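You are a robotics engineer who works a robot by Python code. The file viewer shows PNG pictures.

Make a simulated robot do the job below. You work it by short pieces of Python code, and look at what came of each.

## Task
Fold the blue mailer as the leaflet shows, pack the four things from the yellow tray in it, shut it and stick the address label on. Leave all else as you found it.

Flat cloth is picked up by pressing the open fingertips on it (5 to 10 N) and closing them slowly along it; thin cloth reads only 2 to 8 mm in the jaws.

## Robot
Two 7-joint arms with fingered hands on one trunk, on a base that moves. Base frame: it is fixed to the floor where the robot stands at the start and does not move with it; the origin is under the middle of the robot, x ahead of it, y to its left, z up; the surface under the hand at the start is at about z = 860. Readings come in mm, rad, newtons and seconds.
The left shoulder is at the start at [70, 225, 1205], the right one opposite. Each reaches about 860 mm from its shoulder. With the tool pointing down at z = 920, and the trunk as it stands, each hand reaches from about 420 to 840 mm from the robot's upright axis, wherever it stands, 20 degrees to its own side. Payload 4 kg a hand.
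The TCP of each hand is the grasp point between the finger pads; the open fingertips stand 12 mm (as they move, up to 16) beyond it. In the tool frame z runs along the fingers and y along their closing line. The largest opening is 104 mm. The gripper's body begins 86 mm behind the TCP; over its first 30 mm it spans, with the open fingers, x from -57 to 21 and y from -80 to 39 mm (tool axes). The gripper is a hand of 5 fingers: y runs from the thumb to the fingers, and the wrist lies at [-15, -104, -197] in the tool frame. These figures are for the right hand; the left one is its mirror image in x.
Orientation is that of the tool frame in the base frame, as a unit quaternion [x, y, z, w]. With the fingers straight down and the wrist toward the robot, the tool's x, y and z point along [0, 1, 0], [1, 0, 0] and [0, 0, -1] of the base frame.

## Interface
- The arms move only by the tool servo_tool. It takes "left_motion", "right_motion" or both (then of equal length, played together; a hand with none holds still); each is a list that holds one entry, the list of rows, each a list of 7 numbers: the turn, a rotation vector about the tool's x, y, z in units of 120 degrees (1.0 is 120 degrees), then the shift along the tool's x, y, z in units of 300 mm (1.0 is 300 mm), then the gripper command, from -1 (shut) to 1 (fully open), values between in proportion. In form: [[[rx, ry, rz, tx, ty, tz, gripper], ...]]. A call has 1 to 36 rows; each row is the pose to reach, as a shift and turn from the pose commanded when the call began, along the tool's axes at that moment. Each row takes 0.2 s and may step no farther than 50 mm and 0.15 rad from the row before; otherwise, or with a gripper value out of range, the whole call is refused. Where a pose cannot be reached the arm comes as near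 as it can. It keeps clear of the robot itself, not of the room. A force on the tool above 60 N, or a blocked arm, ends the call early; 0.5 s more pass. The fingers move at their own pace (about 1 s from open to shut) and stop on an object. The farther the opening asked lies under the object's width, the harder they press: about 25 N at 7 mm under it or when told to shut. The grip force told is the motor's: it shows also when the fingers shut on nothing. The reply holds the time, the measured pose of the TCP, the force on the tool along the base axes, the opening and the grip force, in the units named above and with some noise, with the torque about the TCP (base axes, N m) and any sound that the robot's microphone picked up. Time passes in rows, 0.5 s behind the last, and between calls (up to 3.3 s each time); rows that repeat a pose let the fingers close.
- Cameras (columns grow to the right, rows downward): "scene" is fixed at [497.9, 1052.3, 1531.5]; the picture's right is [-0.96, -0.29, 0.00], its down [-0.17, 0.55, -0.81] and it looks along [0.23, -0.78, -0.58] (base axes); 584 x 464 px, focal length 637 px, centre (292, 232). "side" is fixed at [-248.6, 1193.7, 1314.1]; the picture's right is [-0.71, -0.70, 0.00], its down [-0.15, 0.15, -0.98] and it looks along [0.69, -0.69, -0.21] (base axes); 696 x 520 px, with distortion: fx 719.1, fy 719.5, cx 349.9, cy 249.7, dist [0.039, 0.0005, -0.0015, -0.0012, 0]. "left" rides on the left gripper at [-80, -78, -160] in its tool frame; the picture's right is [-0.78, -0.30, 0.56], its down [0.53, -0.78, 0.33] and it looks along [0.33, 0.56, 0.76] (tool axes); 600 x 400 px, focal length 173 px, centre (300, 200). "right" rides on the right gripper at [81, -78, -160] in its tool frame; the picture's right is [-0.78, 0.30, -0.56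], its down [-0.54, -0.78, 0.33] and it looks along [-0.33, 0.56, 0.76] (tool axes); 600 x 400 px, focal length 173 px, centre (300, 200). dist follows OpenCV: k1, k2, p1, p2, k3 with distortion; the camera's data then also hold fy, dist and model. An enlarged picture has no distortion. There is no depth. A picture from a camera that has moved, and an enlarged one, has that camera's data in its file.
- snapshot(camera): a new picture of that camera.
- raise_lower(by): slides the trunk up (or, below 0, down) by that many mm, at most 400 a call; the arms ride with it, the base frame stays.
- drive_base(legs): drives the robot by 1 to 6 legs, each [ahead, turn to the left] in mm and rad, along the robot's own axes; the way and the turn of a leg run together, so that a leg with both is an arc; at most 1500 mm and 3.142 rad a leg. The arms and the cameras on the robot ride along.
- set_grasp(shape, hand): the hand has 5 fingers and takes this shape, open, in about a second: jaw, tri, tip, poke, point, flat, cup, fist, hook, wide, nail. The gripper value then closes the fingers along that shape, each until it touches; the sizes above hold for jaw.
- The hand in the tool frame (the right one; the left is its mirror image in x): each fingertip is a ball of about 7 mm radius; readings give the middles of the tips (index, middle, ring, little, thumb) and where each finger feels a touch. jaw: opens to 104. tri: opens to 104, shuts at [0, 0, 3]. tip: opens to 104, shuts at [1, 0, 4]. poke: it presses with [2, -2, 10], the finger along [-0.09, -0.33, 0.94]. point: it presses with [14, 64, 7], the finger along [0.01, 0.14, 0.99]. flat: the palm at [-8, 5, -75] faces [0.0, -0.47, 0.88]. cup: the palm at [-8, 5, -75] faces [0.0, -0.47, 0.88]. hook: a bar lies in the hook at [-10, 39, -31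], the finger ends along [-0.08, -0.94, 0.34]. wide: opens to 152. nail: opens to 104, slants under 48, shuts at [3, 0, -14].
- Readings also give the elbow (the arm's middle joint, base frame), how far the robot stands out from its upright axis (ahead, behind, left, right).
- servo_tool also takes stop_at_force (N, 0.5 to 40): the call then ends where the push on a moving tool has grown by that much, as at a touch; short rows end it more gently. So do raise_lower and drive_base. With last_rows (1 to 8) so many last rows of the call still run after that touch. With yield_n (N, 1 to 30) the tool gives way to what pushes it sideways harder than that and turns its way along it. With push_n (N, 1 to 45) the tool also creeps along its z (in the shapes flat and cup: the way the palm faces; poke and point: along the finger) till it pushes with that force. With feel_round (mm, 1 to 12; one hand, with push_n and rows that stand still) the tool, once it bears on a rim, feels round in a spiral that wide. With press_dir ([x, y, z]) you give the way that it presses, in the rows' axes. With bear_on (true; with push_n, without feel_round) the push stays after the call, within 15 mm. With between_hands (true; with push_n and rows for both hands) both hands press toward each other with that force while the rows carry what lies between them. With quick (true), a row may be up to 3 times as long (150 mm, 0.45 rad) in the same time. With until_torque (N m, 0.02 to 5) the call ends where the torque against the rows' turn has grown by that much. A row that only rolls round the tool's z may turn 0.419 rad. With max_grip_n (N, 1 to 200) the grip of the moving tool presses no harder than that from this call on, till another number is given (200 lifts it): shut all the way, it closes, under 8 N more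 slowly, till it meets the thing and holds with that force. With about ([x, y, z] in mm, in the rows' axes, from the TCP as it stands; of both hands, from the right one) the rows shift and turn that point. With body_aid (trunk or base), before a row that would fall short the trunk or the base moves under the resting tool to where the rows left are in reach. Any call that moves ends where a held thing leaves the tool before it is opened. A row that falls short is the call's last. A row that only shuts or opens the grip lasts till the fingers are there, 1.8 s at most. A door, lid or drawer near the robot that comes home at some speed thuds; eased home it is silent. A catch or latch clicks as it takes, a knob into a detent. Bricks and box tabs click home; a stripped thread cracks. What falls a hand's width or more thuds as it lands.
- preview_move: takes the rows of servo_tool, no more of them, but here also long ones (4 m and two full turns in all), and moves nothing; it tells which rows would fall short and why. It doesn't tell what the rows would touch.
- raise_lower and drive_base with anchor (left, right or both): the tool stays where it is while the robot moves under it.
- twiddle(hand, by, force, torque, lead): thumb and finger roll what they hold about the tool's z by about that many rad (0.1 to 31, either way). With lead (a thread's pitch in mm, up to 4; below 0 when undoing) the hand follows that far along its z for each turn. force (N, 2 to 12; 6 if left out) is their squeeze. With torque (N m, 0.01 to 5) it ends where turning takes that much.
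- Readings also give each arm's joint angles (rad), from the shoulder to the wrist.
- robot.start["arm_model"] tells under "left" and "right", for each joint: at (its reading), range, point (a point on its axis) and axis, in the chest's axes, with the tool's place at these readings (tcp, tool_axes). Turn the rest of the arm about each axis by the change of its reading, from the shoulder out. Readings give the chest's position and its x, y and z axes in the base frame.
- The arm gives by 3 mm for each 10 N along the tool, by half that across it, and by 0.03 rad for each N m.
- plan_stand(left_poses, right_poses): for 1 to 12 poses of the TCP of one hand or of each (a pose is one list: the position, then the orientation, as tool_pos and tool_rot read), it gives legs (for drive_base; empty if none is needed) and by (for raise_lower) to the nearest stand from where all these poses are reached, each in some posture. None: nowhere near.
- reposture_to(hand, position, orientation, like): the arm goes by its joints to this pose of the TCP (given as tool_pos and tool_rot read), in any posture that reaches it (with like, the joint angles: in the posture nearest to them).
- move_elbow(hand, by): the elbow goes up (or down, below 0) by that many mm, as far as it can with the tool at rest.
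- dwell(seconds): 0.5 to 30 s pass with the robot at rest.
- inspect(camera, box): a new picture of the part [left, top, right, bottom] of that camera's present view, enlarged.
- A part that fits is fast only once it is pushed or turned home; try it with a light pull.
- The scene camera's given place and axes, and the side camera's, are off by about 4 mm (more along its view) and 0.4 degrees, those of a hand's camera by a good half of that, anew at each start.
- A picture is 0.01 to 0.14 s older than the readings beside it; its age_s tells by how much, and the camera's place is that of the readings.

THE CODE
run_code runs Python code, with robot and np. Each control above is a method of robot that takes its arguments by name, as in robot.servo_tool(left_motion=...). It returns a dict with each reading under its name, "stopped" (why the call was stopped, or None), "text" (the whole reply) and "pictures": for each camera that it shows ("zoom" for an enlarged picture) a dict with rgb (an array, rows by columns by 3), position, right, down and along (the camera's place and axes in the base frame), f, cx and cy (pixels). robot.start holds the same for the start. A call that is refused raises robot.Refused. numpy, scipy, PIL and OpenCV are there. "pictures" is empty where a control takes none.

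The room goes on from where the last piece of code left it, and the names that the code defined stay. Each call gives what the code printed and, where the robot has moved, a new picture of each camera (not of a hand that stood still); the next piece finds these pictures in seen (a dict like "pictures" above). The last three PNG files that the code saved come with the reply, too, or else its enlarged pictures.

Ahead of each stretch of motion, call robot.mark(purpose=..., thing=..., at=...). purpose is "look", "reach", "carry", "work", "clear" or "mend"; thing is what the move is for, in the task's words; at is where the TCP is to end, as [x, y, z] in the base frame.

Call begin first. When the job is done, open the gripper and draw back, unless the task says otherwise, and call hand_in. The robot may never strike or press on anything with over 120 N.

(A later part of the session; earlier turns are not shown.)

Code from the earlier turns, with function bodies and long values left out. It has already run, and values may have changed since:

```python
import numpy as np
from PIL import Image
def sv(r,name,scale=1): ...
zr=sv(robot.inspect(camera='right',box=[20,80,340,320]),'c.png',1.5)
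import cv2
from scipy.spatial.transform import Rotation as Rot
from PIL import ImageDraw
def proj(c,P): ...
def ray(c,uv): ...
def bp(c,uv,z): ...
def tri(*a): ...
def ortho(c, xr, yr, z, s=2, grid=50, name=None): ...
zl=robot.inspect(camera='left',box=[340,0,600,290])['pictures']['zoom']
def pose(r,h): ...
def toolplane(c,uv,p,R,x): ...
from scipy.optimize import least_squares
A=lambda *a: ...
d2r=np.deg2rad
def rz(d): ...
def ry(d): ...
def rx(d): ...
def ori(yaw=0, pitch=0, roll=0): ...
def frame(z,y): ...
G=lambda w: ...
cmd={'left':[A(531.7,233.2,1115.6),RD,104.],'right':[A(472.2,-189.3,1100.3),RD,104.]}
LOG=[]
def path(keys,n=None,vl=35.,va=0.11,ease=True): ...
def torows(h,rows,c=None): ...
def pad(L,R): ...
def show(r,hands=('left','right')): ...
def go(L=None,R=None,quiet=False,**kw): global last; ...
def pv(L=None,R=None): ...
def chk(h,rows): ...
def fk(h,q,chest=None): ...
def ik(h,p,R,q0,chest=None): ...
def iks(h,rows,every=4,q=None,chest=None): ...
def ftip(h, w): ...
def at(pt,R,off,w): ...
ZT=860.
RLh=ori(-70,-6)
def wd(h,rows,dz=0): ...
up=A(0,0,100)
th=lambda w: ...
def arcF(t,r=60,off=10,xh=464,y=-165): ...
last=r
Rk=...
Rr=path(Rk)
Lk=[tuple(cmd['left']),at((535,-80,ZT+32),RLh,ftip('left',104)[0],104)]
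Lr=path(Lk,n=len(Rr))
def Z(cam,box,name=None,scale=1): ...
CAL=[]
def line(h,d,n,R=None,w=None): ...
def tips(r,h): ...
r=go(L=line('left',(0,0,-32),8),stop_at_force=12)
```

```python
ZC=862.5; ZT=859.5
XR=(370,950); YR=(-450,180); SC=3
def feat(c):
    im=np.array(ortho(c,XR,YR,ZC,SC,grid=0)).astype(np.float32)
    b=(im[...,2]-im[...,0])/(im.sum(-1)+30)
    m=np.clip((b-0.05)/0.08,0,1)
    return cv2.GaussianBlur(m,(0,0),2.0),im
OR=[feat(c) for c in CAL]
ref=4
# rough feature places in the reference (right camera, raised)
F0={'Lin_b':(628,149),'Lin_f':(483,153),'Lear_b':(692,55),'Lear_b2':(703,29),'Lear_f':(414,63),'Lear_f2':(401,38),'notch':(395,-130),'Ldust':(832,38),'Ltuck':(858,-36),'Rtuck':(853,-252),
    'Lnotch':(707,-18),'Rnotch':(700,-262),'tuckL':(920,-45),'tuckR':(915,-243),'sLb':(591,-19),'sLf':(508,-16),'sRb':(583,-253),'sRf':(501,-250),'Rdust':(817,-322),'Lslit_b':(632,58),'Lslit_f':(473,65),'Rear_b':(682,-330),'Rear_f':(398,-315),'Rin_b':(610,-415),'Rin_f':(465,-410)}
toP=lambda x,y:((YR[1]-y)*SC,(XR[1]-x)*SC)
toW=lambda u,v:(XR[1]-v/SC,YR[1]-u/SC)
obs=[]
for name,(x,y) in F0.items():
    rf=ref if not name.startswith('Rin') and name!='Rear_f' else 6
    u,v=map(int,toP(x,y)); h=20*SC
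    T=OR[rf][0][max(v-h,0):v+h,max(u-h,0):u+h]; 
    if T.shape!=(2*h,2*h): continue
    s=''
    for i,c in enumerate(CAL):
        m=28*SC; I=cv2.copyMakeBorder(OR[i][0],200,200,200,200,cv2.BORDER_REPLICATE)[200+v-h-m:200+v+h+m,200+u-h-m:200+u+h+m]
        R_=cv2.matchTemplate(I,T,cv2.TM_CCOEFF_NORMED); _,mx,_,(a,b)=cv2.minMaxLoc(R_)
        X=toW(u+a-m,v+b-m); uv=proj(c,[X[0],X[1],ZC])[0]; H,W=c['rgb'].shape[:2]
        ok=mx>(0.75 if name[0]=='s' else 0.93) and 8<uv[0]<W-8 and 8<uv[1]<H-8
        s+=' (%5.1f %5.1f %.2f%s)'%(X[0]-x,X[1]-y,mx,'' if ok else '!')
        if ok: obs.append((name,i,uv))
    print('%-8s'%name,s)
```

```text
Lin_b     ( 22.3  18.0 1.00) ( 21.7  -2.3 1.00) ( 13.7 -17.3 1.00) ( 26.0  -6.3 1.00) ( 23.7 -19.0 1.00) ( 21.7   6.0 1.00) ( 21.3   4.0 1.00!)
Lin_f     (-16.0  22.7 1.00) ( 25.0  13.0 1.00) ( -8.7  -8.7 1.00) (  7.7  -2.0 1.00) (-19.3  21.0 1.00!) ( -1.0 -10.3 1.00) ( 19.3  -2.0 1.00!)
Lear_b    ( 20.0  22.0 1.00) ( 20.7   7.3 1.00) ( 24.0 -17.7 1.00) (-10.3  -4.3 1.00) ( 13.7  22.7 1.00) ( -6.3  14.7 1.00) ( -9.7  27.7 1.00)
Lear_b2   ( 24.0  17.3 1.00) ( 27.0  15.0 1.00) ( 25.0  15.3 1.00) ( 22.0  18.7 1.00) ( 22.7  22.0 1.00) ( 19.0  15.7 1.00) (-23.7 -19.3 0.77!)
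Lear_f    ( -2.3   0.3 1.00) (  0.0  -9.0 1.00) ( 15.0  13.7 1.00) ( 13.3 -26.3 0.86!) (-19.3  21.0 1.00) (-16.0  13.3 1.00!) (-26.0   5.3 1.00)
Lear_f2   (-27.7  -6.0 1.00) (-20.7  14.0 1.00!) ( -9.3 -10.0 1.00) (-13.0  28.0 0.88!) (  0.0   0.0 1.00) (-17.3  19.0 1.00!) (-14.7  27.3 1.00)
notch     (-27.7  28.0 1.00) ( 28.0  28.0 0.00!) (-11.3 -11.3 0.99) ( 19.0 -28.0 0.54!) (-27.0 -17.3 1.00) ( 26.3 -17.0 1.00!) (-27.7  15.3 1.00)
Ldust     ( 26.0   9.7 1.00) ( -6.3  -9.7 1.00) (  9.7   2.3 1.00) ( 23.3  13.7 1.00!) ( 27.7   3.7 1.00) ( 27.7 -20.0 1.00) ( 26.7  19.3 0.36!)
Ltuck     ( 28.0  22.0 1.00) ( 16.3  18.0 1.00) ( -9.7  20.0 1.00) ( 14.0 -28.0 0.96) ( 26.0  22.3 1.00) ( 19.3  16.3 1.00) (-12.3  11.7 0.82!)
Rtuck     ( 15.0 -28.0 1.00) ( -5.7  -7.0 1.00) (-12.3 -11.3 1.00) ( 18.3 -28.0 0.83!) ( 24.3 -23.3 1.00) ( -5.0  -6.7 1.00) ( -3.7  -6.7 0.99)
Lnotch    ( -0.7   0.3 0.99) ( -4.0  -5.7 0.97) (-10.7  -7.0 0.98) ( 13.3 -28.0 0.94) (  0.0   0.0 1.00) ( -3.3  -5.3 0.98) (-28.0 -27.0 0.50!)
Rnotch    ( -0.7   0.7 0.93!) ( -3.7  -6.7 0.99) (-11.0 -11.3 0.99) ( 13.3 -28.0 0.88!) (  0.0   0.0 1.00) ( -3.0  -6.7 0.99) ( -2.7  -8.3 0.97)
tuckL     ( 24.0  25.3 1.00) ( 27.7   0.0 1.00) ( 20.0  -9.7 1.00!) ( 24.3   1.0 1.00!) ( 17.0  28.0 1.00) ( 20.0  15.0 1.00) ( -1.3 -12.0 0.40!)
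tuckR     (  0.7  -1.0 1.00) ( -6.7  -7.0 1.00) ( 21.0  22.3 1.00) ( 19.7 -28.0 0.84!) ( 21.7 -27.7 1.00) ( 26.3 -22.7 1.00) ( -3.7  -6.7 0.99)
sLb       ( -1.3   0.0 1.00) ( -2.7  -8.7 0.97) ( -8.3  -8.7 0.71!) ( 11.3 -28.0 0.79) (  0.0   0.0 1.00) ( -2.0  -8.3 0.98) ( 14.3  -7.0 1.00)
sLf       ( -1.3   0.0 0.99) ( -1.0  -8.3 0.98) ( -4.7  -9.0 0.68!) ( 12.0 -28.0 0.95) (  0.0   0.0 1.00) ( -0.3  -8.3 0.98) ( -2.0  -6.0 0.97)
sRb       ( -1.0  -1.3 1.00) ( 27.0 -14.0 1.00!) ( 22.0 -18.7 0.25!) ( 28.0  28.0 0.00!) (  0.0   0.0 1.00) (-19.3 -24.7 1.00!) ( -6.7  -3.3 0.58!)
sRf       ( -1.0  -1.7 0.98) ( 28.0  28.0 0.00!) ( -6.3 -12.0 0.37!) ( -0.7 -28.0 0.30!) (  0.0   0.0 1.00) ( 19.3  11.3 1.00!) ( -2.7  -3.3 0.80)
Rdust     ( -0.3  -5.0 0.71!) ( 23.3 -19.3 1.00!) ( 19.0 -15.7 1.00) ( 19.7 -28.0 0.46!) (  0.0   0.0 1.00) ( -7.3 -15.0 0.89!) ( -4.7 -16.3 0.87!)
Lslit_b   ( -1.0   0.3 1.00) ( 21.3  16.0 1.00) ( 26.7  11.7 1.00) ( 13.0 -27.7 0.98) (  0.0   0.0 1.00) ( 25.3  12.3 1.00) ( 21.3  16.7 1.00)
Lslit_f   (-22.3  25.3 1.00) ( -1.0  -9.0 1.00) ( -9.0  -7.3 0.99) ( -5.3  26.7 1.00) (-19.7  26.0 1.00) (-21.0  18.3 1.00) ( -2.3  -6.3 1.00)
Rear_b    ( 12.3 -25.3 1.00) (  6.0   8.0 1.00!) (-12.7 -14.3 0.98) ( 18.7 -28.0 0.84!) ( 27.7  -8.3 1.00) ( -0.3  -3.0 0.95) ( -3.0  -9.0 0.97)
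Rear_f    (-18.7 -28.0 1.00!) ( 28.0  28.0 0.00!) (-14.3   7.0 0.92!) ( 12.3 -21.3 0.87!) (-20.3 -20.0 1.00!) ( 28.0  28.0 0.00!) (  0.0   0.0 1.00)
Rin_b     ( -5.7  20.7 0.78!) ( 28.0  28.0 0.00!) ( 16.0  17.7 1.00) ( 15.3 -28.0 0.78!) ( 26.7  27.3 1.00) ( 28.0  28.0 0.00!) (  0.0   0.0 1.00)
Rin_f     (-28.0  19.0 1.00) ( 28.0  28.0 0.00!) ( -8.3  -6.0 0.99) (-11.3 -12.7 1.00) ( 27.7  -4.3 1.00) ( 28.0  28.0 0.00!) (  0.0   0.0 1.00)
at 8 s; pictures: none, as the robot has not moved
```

```python
off0={0:(-1,0),1:(-2,-8),2:(-9,-9),3:(13,-33),4:(0,0),5:(-2,-7),6:(-2,-6)}
obs=[]
for name,(x,y) in F0.items():
    rf=ref if not name.startswith('Rin') and name!='Rear_f' else 6
    u,v=map(int,toP(x,y)); h=18*SC; B=300
    pb=lambda i:cv2.copyMakeBorder(OR[i][0],B,B,B,B,cv2.BORDER_REPLICATE)
    T=pb(rf)[B+v-h:B+v+h,B+u-h:B+u+h]; s=''
    for i,c in enumerate(CAL):
        m=14*SC; du=-int((off0[i][1]-off0[rf][1])*SC); dv=-int((off0[i][0]-off0[rf][0])*SC)
        I=pb(i)[B+v+dv-h-m:B+v+dv+h+m,B+u+du-h-m:B+u+du+h+m]
        R_=cv2.matchTemplate(I,T,cv2.TM_SQDIFF); mn,_,(a,b),_=cv2.minMaxLoc(R_); sc=mn/(((T-T.mean())**2).sum()+1e-6)
        X=toW(u+du+a-m,v+dv+b-m); uv=proj(c,[X[0],X[1],ZC])[0]; H,W=c['rgb'].shape[:2]
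        ok=sc<(0.35 if name[0]=='s' else 0.06) and 8<uv[0]<W-8 and 8<uv[1]<H-8 and 0<a<2*m and 0<b<2*m
        s+=' (%5.1f %5.1f %.2f%s)'%(X[0]-x,X[1]-y,sc,' ' if ok else '!')
        if ok: obs.append((name,i,uv))
    print('%-8s'%name,s)
CORR={k:np.zeros(6) for k in ('scene','side','left','right')}
def fix(c,corr=None,cam=None):
    cam=cam or c['cam']; e=(corr or CORR)[cam]
    M=np.stack([c['right'],c['down'],c['along']],1)
    U,_,Vt=np.linalg.svd(M); M=U@Vt
    M2=M@Rot.from_rotvec(e[3:]).as_matrix()
    d=dict(c); d['position']=np.array(c['position'])+M@e[:3]; d['right'],d['down'],d['along']=M2.T; d['cam']=cam
    return d
names=sorted({o[0] for o in obs}); cams=['scene','side','left','right']
def unpack(x): return {k:x[6*i:6*i+6] for i,k in enumerate(cams)},{n:x[24+2*i:26+2*i] for i,n in enumerate(names)}
def res(x):
    C,P=unpack(x); fc=[fix(c,C) for c in CAL]; r=[]
    for n,i,uv in obs: r+=list((bp(fc[i],uv,ZC)[:2]-P[n])/(1.0 if CAL[i]['cam']!='side' else 1.5))
    for k in cams:
        s=1 if k in('scene','side') else 0.55
        r+=list(C[k][:3]/(A(3,3,6)*s))+list(C[k][3:]/(d2r(0.35)*s))
    return np.array(r)
x0=np.r_[np.zeros(24),np.array([F0[n] for n in names],float).ravel()]
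s=least_squares(res,x0,loss='soft_l1',x_scale=np.r_[np.tile([1,1,1,.002,.002,.002],4),np.ones(2*len(names))])
C,FP=unpack(s.x); CORR=C
for k in cams: print(k,C[k][:3],np.rad2deg(C[k][3:]))
print('rms',np.sqrt((s.fun**2).mean()))
ortho(fix(CAL[4]),(370,950),(-450,180),ZC,2,name='a.png',grid=50)
ortho(fix(CAL[2]),(370,950),(-450,180),ZC,2,name='b.png',grid=50)
```

```text
Lin_b     ( -1.0   0.7 0.00 ) ( -2.7 -11.7 0.00 ) ( -9.3 -10.7 0.02 ) ( 12.3 -28.7 0.01 ) (  0.0   0.0 0.00 ) ( -2.0 -10.7 0.00 ) ( -3.0  -8.7 0.00 )
Lin_f     ( -2.0   0.7 0.00 ) ( -1.3 -11.0 0.00 ) ( -8.7  -8.7 0.00 ) ( 10.0 -26.0 0.01 ) (  0.0   0.0 0.00 ) ( -1.0 -10.3 0.00 ) ( -0.3 -20.0 0.79!)
Lear_b    ( -0.7   0.3 0.00 ) ( -4.0  -9.7 0.00 ) (-10.0  -9.7 0.00 ) ( 13.3 -29.3 0.00 ) (  0.0   0.0 0.00 ) ( -3.0  -9.3 0.00 ) ( -8.7  -6.0 0.34!)
Lear_b2   ( -0.7   0.0 0.00 ) ( -3.7 -10.0 0.00 ) (-10.7  -8.7 0.00 ) ( 13.3 -29.3 0.00 ) (  0.0   0.0 0.00 ) ( -3.0  -9.3 0.00 ) (-16.0  -9.7 0.74!)
Lear_f    ( -2.3   0.3 0.00 ) (  0.0  -9.0 0.00 ) ( -8.7  -8.7 0.00 ) ( 12.0 -26.3 0.33!) (  0.0   0.0 0.00 ) (  0.3  -8.7 0.00 ) ( -1.0  -6.7 0.00 )
Lear_f2   ( -2.3   0.0 0.00 ) ( -0.3  -9.0 0.00 ) ( -9.3 -10.0 0.00 ) ( 22.0 -19.0 1.13!) (  0.0   0.0 0.00 ) (  0.0  -9.3 0.00 ) ( -1.0  -6.7 0.00 )
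notch     ( -2.3  -0.7 0.00 ) ( 12.0   6.0 1.81!) (-11.3 -11.3 0.03 ) ( 18.3 -36.7 1.10!) (  0.0   0.0 0.00 ) ( 12.0   7.0 1.78!) ( -1.7  -5.3 0.00 )
Ldust     (  0.0   0.3 0.00 ) ( -6.3  -9.7 0.01 ) (  5.0   5.0 1.39!) (  6.7 -28.0 0.13!) (  0.0   0.0 0.00 ) ( -5.3  -9.3 0.01 ) (-15.0   6.3 1.94!)
Ltuck     (  0.0   0.0 0.00 ) ( -6.7  -8.0 0.00 ) (  5.0 -19.3 0.77!) ( 15.3 -30.0 0.04 ) (  0.0   0.0 0.00 ) ( -5.7  -7.7 0.00 ) ( -6.0 -20.0 1.26!)
Rtuck     (  0.3  -1.0 0.00 ) ( -5.7  -7.0 0.01 ) (-12.3 -11.3 0.01 ) ( 16.0 -34.0 0.01 ) (  0.0   0.0 0.00 ) ( -4.7  -6.3 0.01 ) ( -3.7  -6.7 0.02 )
Lnotch    ( -0.7   0.3 0.02 ) ( -4.0  -5.3 0.06 ) (-10.7  -7.0 0.05 ) ( 13.3 -28.0 0.11!) (  0.0   0.0 0.00 ) ( -3.3  -5.3 0.04 ) ( 11.3 -20.0 1.58!)
Rnotch    ( -0.7   0.3 0.08!) ( -3.7  -7.0 0.02 ) (-11.0 -11.0 0.02 ) ( 14.3 -33.3 0.06 ) (  0.0   0.0 0.00 ) ( -3.0  -6.7 0.02 ) ( -2.7  -9.0 0.07!)
tuckL     (  0.7   0.0 0.00 ) ( -8.0  -8.3 0.00 ) (-13.3 -12.0 0.03 ) ( -1.0 -39.7 0.32!) (  0.0   0.0 0.00 ) ( -6.7  -8.3 0.00 ) ( -1.7  -8.7 0.93!)
tuckR     (  0.7  -1.0 0.00 ) ( -6.7  -7.0 0.00 ) (-13.3 -12.0 0.00 ) ( 17.3 -35.3 0.00 ) (  0.0   0.0 0.00 ) ( -5.7  -6.7 0.00 ) ( -3.3  -6.7 0.03 )
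sLb       ( -1.3   0.0 0.01 ) ( -2.7  -8.7 0.11 ) ( -8.3  -8.7 0.90!) ( 12.0 -29.3 0.20 ) (  0.0   0.0 0.00 ) ( -2.0  -8.3 0.06 ) (-16.0 -20.0 8.73!)
sLf       ( -1.3   0.0 0.01 ) ( -1.0  -8.3 0.05 ) ( -4.7  -9.0 0.79!) ( 12.3 -28.3 0.11 ) (  0.0   0.0 0.00 ) ( -0.3  -8.3 0.05 ) ( -2.0  -6.0 0.09 )
sRb       ( -1.0  -1.3 0.01 ) ( 12.0   6.0 11.26!) (  5.0   5.0 1.17!) ( 12.0 -34.3 1.06!) (  0.0   0.0 0.00 ) ( 12.0   7.0 2.66!) ( -6.7  -3.3 1.13!)
sRf       ( -1.0  -1.7 0.05 ) ( 12.0   6.0 16.10!) ( -6.0 -12.0 1.14!) ( 12.3 -32.0 0.38!) (  0.0   0.0 0.00 ) ( 12.0   7.0 16.10!) ( -2.7  -3.3 0.85!)
Rdust     ( -0.3  -6.3 0.69!) ( -8.3 -15.3 0.34!) (-16.0 -21.3 0.34!) ( 13.0 -45.3 0.34!) (  0.0   0.0 0.00 ) ( -7.7 -15.0 0.33!) ( -5.3 -16.0 0.35!)
Lslit_b   ( -1.0   0.3 0.00 ) ( -2.7  -9.0 0.02 ) ( -9.3  -8.7 0.02 ) ( 13.3 -27.7 0.06 ) (  0.0   0.0 0.00 ) ( -2.0  -8.7 0.01 ) ( -3.0  -6.7 0.02 )
Lslit_f   ( -2.0   0.3 0.01 ) ( -1.0  -9.0 0.01 ) ( -9.0  -7.3 0.01 ) (  9.3 -25.3 0.08!) (  0.0   0.0 0.00 ) ( -0.7  -8.3 0.01 ) ( -2.3  -6.3 0.01 )
Rear_b    ( -0.3  -1.7 0.03 ) ( 12.0   6.0 1.42!) (-12.7 -14.3 0.04 ) ( 14.3 -36.0 0.05 ) (  0.0   0.0 0.00 ) ( -0.7  -3.7 0.09!) ( -3.0  -9.0 0.07!)
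Rear_f    ( -6.0  20.0 0.17!) ( 14.0  12.0 2.23!) (-14.3   7.0 0.10!) ( 12.7 -22.3 0.23!) ( -2.7  20.0 0.10!) ( 14.0  13.0 2.23!) (  0.0   0.0 0.00 )
Rin_b     ( 15.0  20.0 2.94!) ( 14.0  12.0 2.94!) (-10.0  -6.0 0.02 ) ( 14.3 -28.7 0.48!) (  0.3  20.0 0.60!) ( 14.0  13.0 2.94!) (  0.0   0.0 0.00 )
Rin_f     ( -0.7   0.3 0.64!) ( 14.0  12.0 1.96!) ( -8.3  -6.0 0.01 ) ( 14.3 -27.0 0.07!) (-12.0  -8.0 1.87!) ( 14.0  13.0 1.96!) (  0.0   0.0 0.00 )
scene [ 0.13 -3.21  8.36] [-0.12 -0.33 -0.04]
side [-0.83  2.68  1.27] [-0.18 -0.   -0.03]
left [-2.11 -0.34  1.71] [-0.03  0.16  0.03]
right [ 2.95 -0.49  5.97] [-0.47 -0.01 -0.22]
rms 0.5518672629679856
at 8 s; pictures: a.png, b.png
```

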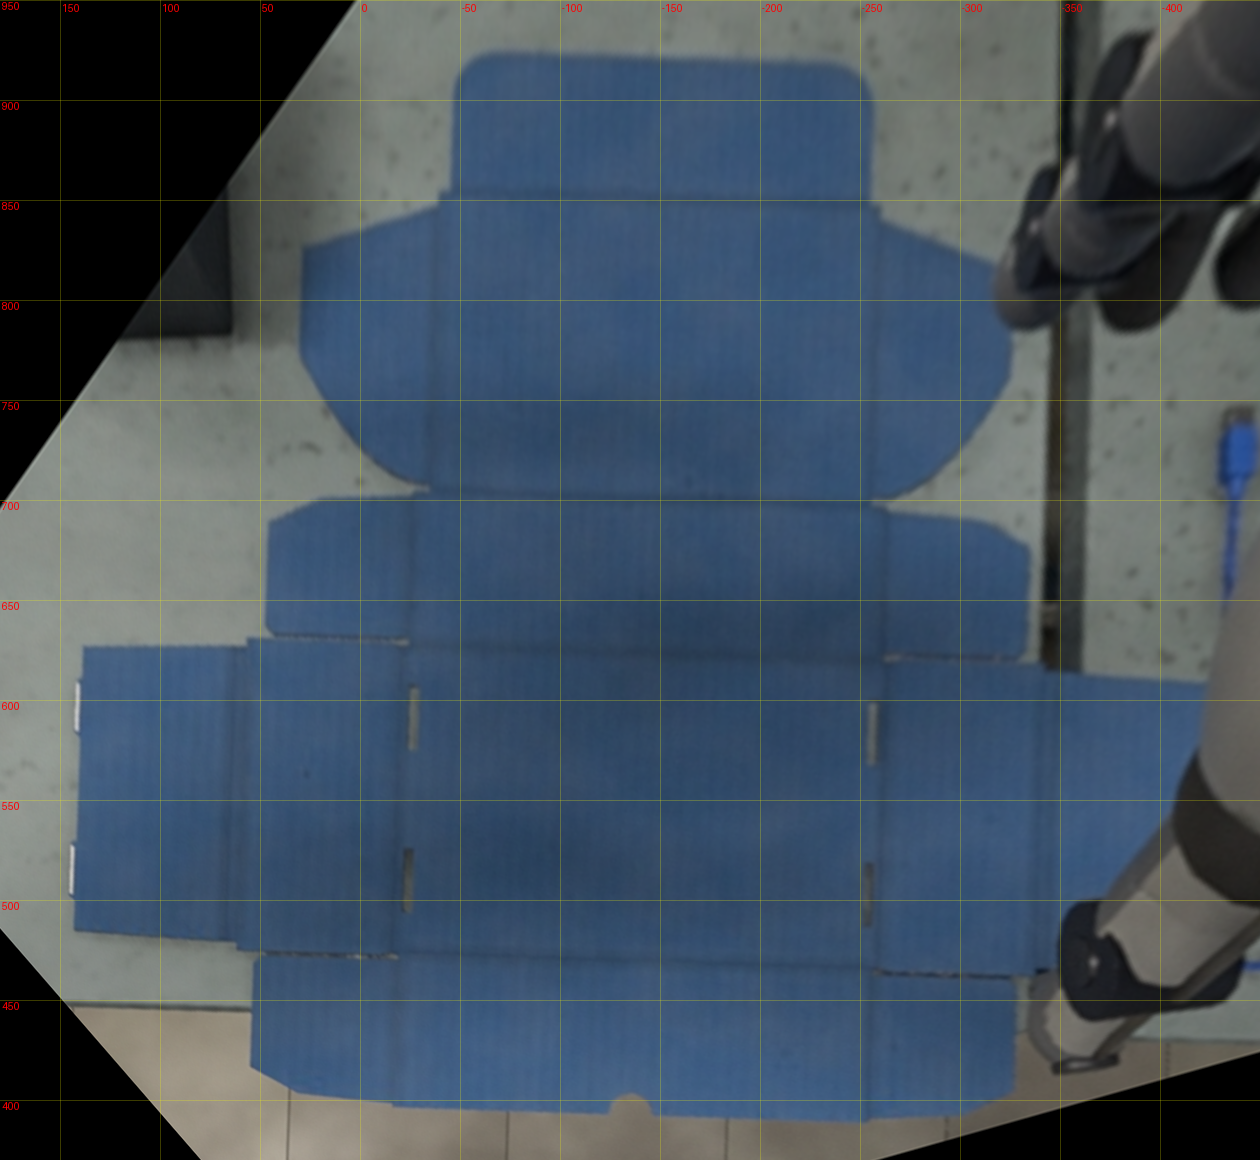

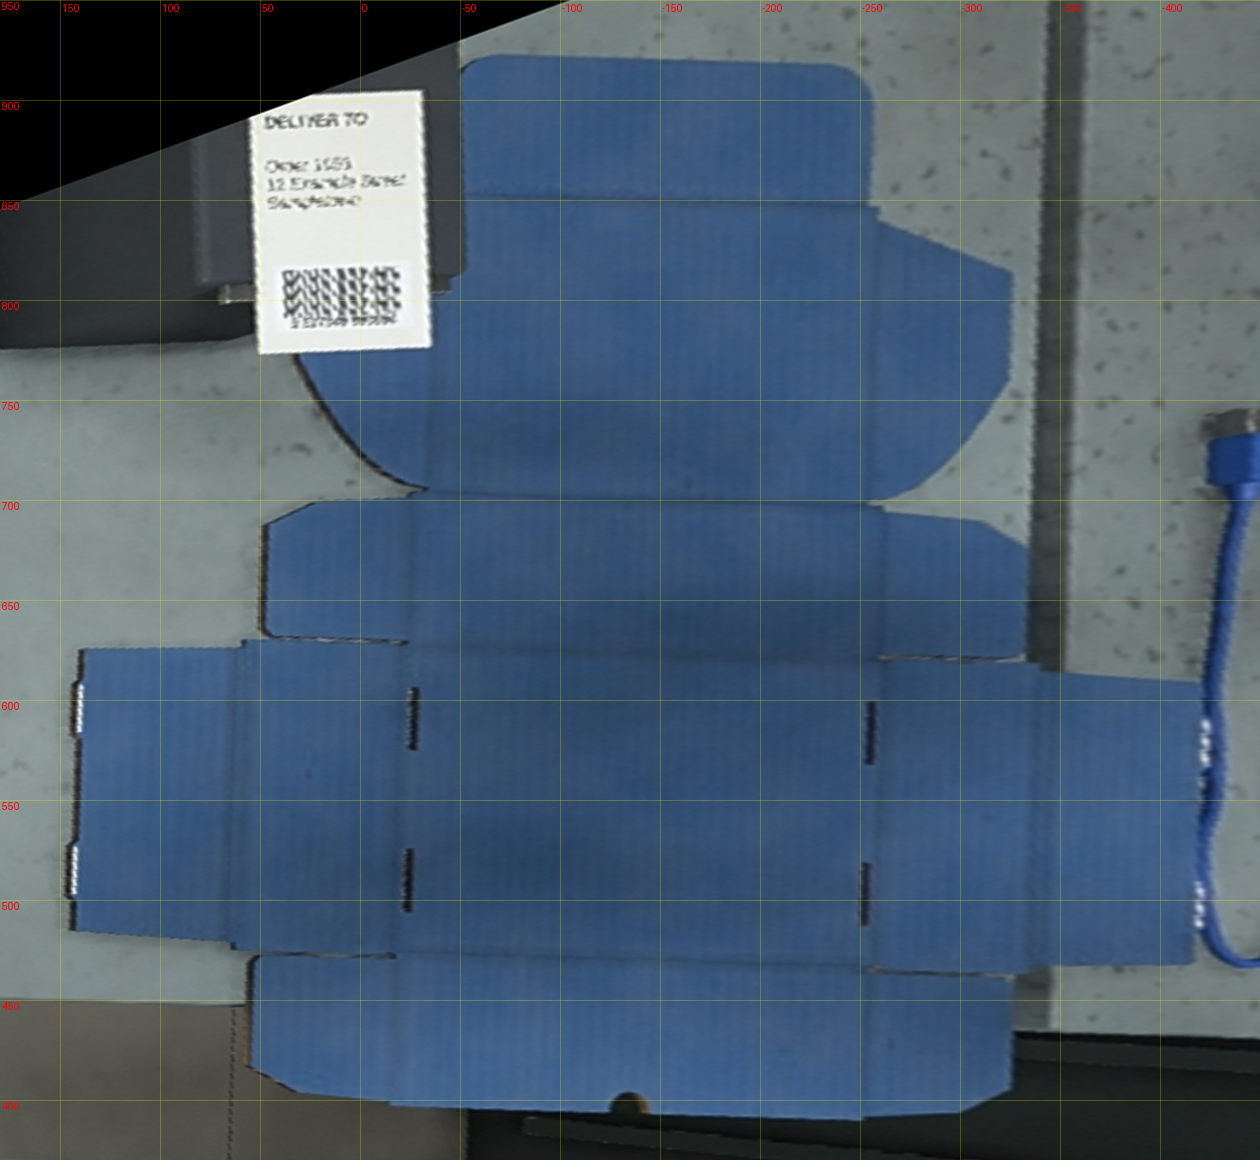

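```python
BX=dict(p=A(546.9,-139.9,ZC),R=rz(-1.85))
def BW(u,v,h=0,B=None):
    B=B or BX; return B['p']+B['R'].apply(A(u,v,h))
def WB(p,B=None):
    B=B or BX; return B['R'].inv().apply(np.array(p)-B['p'])
# blank model: name -> (parent, hinge point (u,v), hinge axis, outline)
def mk():
    M={'base':(None,None,None,[(-77,-119.5),(77,-119.5),(77,119.5),(-77,119.5)])}
    M['front']=('base',(-77,0),(0,1,0),[(-77,-119),(-153,-119),(-153,-10),(-143,0),(-153,10),(-153,119),(-77,119)])
    M['back']=('base',(77,0),(0,-1,0),[(77,-119),(154,-119),(154,119),(77,119)])
    M['lid']=('back',(154,0),(0,-1,0),[(154,-110),(303,-110),(303,110),(154,110)])
    M['tuck']=('lid',(303,0),(0,-1,0),[(303,-105),(355,-105),(368,-99),(373,-87),(373,87),(368,99),(355,105),(303,105)])
    for s,n in ((1,'L'),(-1,'R')):
        m=lambda L:[(a,b*s) for a,b in L]
        M['fe'+n]=('front',(0,118*s),(s,0,0),m([(-79,118),(-79,191),(-137,191),(-149,168),(-151,118)]))
        M['be'+n]=('back',(0,118*s),(s,0,0),m([(79,118),(79,191),(137,191),(149,168),(151,118)]))
        M['dust'+n]=('lid',(0,110*s),(s,0,0),m([(156,110),(159,126),(170,143),(192,161),(219,177),(273,177),(297,110)]))
        M['out'+n]=('base',(0,119.5*s),(s,0,0),m([(-78,119.5),(-78,198.5),(78,198.5),(78,119.5)]))
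        M['sp'+n]=('out'+n,(0,198.5*s),(s,0,0),m([(-74,198.5),(-74,205.5),(74,205.5),(74,198.5)]))
        M['in'+n]=('sp'+n,(0,205.5*s),(s,0,0),m([(-74,205.5),(-71,281),(71,281),(74,205.5)]))
    return M
BM=mk(); ANG={k:0. for k in BM}
def ptf(n,ang):
    par,hp,ax,_=BM[n]
    if par is None: return np.eye(3),np.zeros(3)
    R,t=ptf(par,ang); Ri=Rot.from_rotvec(A(*ax)*d2r(ang.get(n,0))).as_matrix(); c=A(hp[0],hp[1],0)
    return R@Ri,t+R@(c-Ri@c)
def PP(n,u,v,h=0,ang=None,B=None):
    R,t=ptf(n,ang or ANG); return BW(*(R@A(u,v,h)+t),B=B)
def overlay(c,name,ang=None,B=None,scale=1.5,pts=None,only=None):
    c=fix(c); im=Image.fromarray(c['rgb']); im=im.resize((int(im.width*scale),int(im.height*scale)),Image.LANCZOS); D=ImageDraw.Draw(im,'RGBA')
    for n in (only or BM):
        uv=proj(c,[PP(n,u,v,0,ang,B) for u,v in BM[n][3]])*scale
        if (uv[:,0]>-9e4).all(): D.line([tuple(x) for x in uv]+[tuple(uv[0])],fill=(255,200,0,170),width=1)
    if pts is not None:
        for x in proj(c,pts)*scale: D.ellipse([x[0]-3,x[1]-3,x[0]+3,x[1]+3],outline=(255,0,0,255))
    im.save(name)
overlay(CAL[4],'a.png',scale=2)
def arcF(t,r=60,off=10,v=-27): return PP('front',-77-r,v,-off,{'front':t})
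robot.mark(purpose='work',thing='blue mailer: fold the front wall up',at=[470,-165,925])
Fk=[tuple(cmd['right']),at((385,-166,836),ori(17,59),th(60),60),at(arcF(-8),ori(15,60),th(60),60)]+[at(arcF(t),ori(yw,pt),th(60),60) for t,yw,pt in [(20,14,54),(45,10,38),(70,4,18)]]
Fr=path(Fk,vl=13,va=0.08); Fr+= [Fr[-1]]*2; chk('right',Fr); wd('right',Fr)
Lp=line('left',(0,0,-3.5),2)
r=go(Lp,Fr); print(tips(r,'right')[4]); print(r['text'][-400:])
```

```text
right 21 max step [14.36  0.08]
right wrist dist [415 423 435 442 445 443 427 403 386 370 356 345 338 332 330 329 331 333 333 333 333]
t 12.7 stopped: None
  left p [508.1 -32.3 880.8] dp [ 2.14 -1.6   6.45] dR [-0.3 -0.7  0.1] F [1.6, -0.6, 8.3] T [-0.48, -0.27, 0.1] w 103.9 gf 0.1 q [ 0.82  0.31 -1.18  1.46  0.98 -1.03 -0.26]
  right p [ 470.2 -162.1  929.8] dp [-4.25 -1.13  0.22] dR [-0.2  0.2 -0.1] F [-2.9, -0.6, -3.9] T [0.0, -0.06, 0.09] w 60.6 gf 0.0 q [ 0.64  0.92 -1.35  2.19 -0.14 -1.19  1.44]
   | left_mean force: [2.48, -0.28, 8.08]
   | left_touch: [-, [7.9, 61.6, 11.5], -, -, -]
   | right_mean force: [-2.86, -0.93, -3.2]
   | right_touch: [-, -, -, -, [0.6, -32.8, -1.0]]
   | left joints allow a turn about the tool's z of: [1.396, -1.92]
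   | right joints allow a turn about the tool's z of: [1.745, -1.396]
[ 435.37 -163.83  916.06]
elbow: [201.6, -474.9, 1133.2]
left joints allow a turn about the tool's z of: [1.396, -1.92]
right joints allow a turn about the tool's z of: [1.745, -1.396]
trunk travel left (down, up): [-801.0, 139.0]
robot x, y, heading: [4.0, 2.0, -0.001]
stands out: [578.0, 270.0, 384.0, 544.0]
chest position: [-1.0, -0.9, 1306.0]
chest axes: [[1.0, 0.0, 0.0005], [0.0, 1.0, 0.0004], [-0.0005, -0.0004, 1.0]]
at 13 s; pictures: scene, right, side, a.png
```

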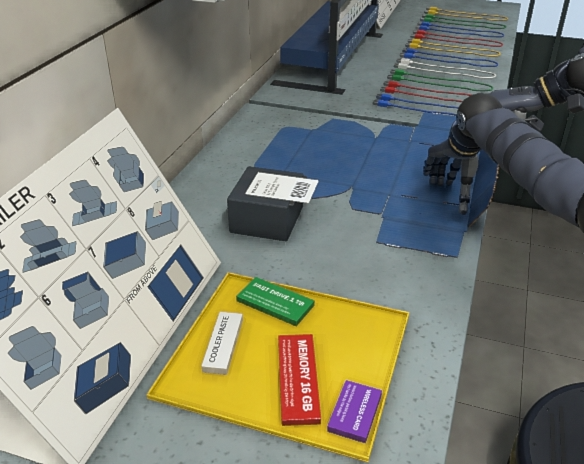

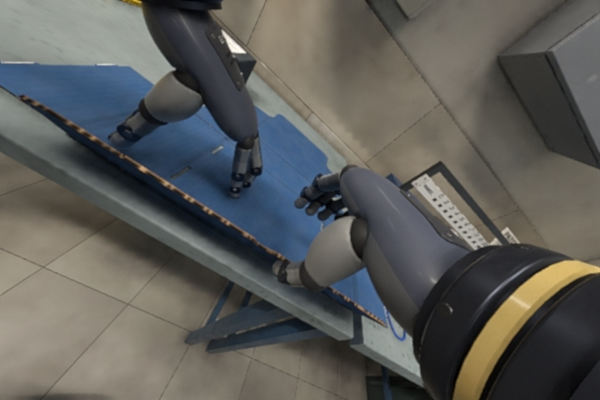

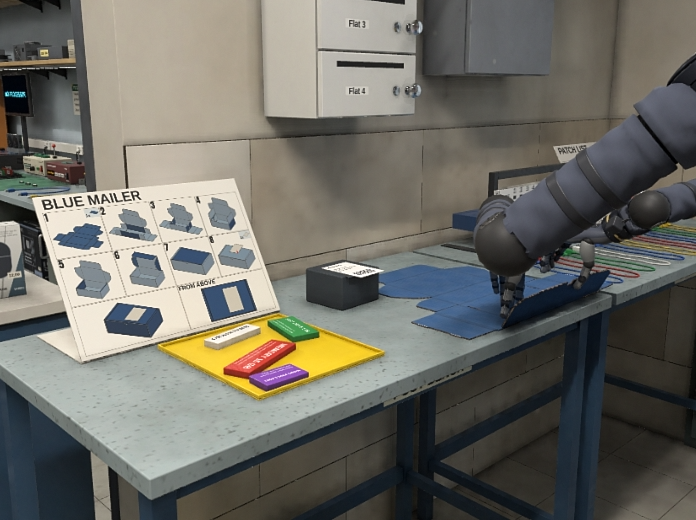

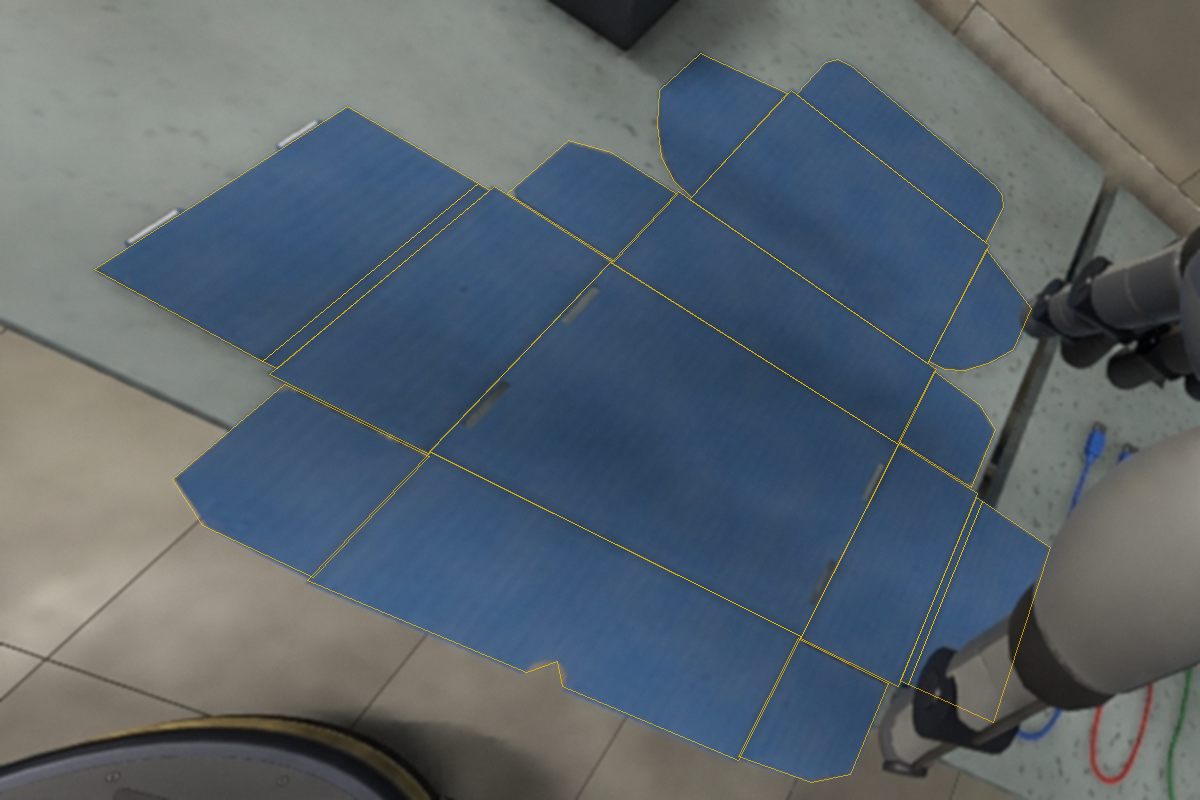

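```python
ANG['front']=66
c1=Z('side',[400,240,630,350]); overlay(c1,'a.png',pts=np.r_[tips(last,'left'),tips(last,'right')])
c2=Z('left',[190,10,490,390]); overlay(c2,'b.png',scale=2,pts=np.r_[tips(last,'left'),tips(last,'right')])
c3=Z('right',[0,50,400,340]); overlay(c3,'c.png',scale=2,pts=np.r_[tips(last,'left'),tips(last,'right')])
print(tips(last,'left'))
```

```text
[[522.65 -87.65 873.08]
 [539.58 -84.4  872.03]
 [555.09 -78.88 875.8 ]
 [568.68 -72.96 895.09]
 [487.95  23.07 884.11]]
at 13 s; pictures: a.png, b.png, c.png
```

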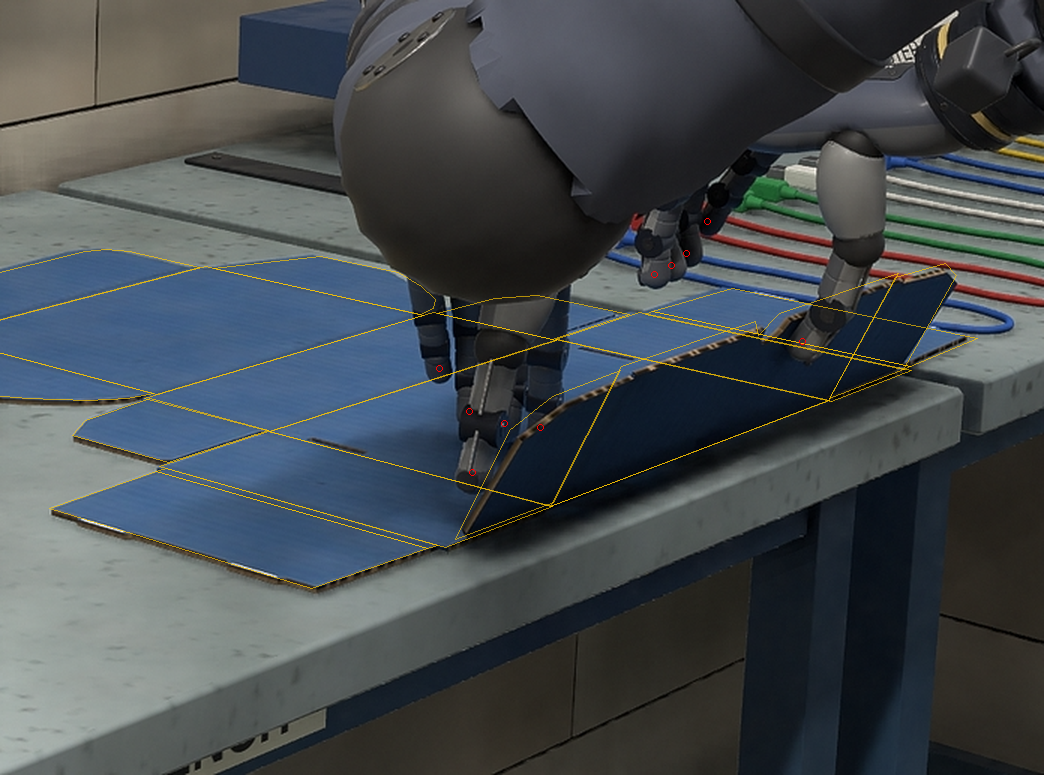

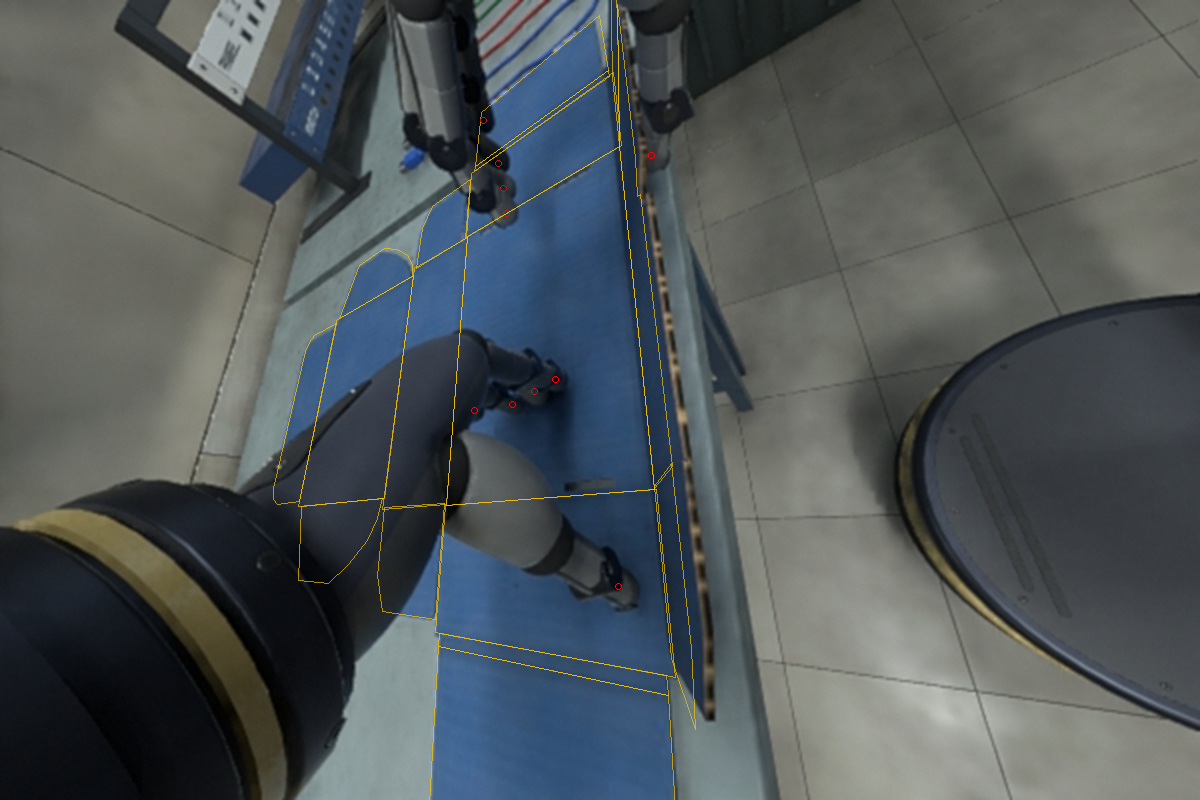

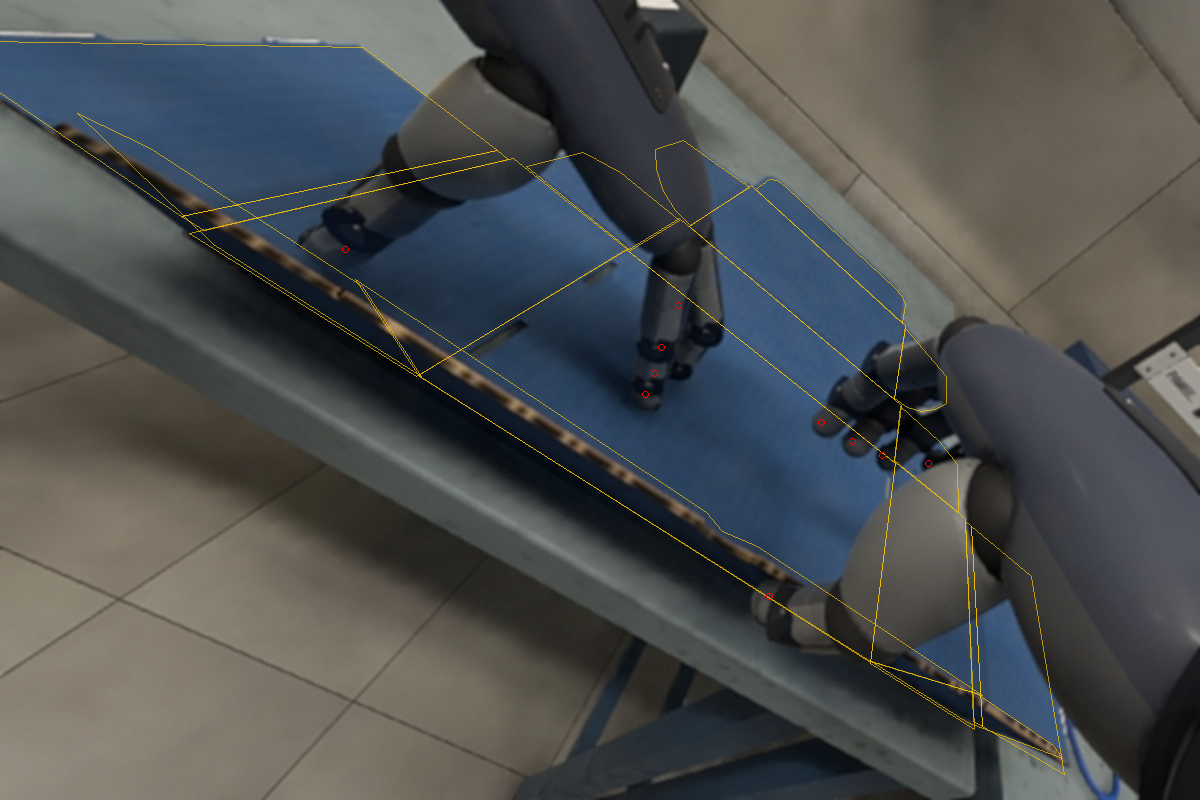

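```python
robot.mark(purpose='work',thing='blue mailer: crease the front wall past upright',at=[480,-165,925])
Fk=[tuple(cmd['right'])]+[at(arcF(t),ori(yw,pt),th(60),60) for t,yw,pt in [(95,0,5),(120,-1.8,0)]]
Fr=path(Fk,vl=13,va=0.08); Fr+=[Fr[-1]]*3
r=go(line('left',(0,0,-4),2),Fr); print(WB(tips(r,'right')[4]))
cA=Z('left',[190,10,490,390]); ANG['front']=115; overlay(cA,'a.png',scale=2,only=['base','front','feL','feR'])
Fk=[tuple(cmd['right'])]+[at(arcF(t),ori(yw,pt),th(60),60) for t,yw,pt in [(95,-1.8,0),(72,-1.8,0)]]
Fr=path(Fk,vl=13,va=0.08); Fr+=[Fr[-1]]*2
r=go(R=Fr); print(WB(tips(r,'right')[4]))
ANG['front']=90
c2=Z('left',[190,10,490,390]); overlay(c2,'b.png',scale=2,only=['base','front','feL','feR'])
c1=Z('side',[400,240,630,350]); overlay(c1,'c.png',only=['base','front','feL','feR'])
```

```text
t 15.4 stopped: None
  left p [507.9 -29.2 879.2] dp [1.94 1.5  8.85] dR [-0.7 -0.8  0.1] F [4.5, 2.7, 12.1] T [-0.69, -0.24, 0.05] w 100.5 gf 0.1 q [ 0.82  0.31 -1.17  1.46  0.99 -1.03 -0.27]
  right p [ 524.6 -166.6  925.2] dp [-3.78 -0.32  3.24] dR [-0.1  0.4  0.3] F [-6.2, -1.1, 2.7] T [0.0, 0.11, 0.06] w 59.6 gf 0.1 q [ 0.86  0.78 -1.28  1.92  0.44 -1.26  1.22]
   | left_mean force: [4.58, 0.6, 11.83]
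   | left_touch: [-, [7.7, 60.8, 11.3], -, -, [-13.4, -38.4, -52.2]]
   | right_mean force: [-6.17, -1.06, 3.96]
   | right_touch: [-, -, -, -, [0.1, -32.1, 4.0]]
   | left joints allow a turn about the tool's z of: [1.396, -1.92]
   | right joints allow a turn about the tool's z of: [1.92, -3.84]
[-58.64 -28.81  59.46]
t 18.1 stopped: None
  left p [508.2 -30.3 878.8] dp [2.24 0.4  8.45] dR [-0.7 -1.   0. ] F [2.3, 2.5, 12.3] T [-0.63, -0.41, 0.18] w 99.4 gf 0.1 q [ 0.81  0.32 -1.18  1.46  0.98 -1.02 -0.26]
  right p [ 477.1 -166.3  919.2] dp [-1.91 -1.61  0.23] dR [-0.2 -0.1  0. ] F [0.6, 0.0, 0.4] T [-0.01, 0.0, 0.0] w 60.0 gf 0.0 q [ 0.79  0.84 -1.31  2.07  0.35 -1.32  1.31]
   | left_mean force: [1.82, 1.79, 12.67]
   | left_touch: [-, [8.4, 62.7, 11.2], -, -, -]
   | right_mean force: [-0.25, -0.16, 0.19]
   | right joints allow a turn about the tool's z of: [1.745, -4.014]
[-106.81  -29.1    53.85]
at 18 s; pictures: scene, right, left, side, a.png, b.png, c.png
```

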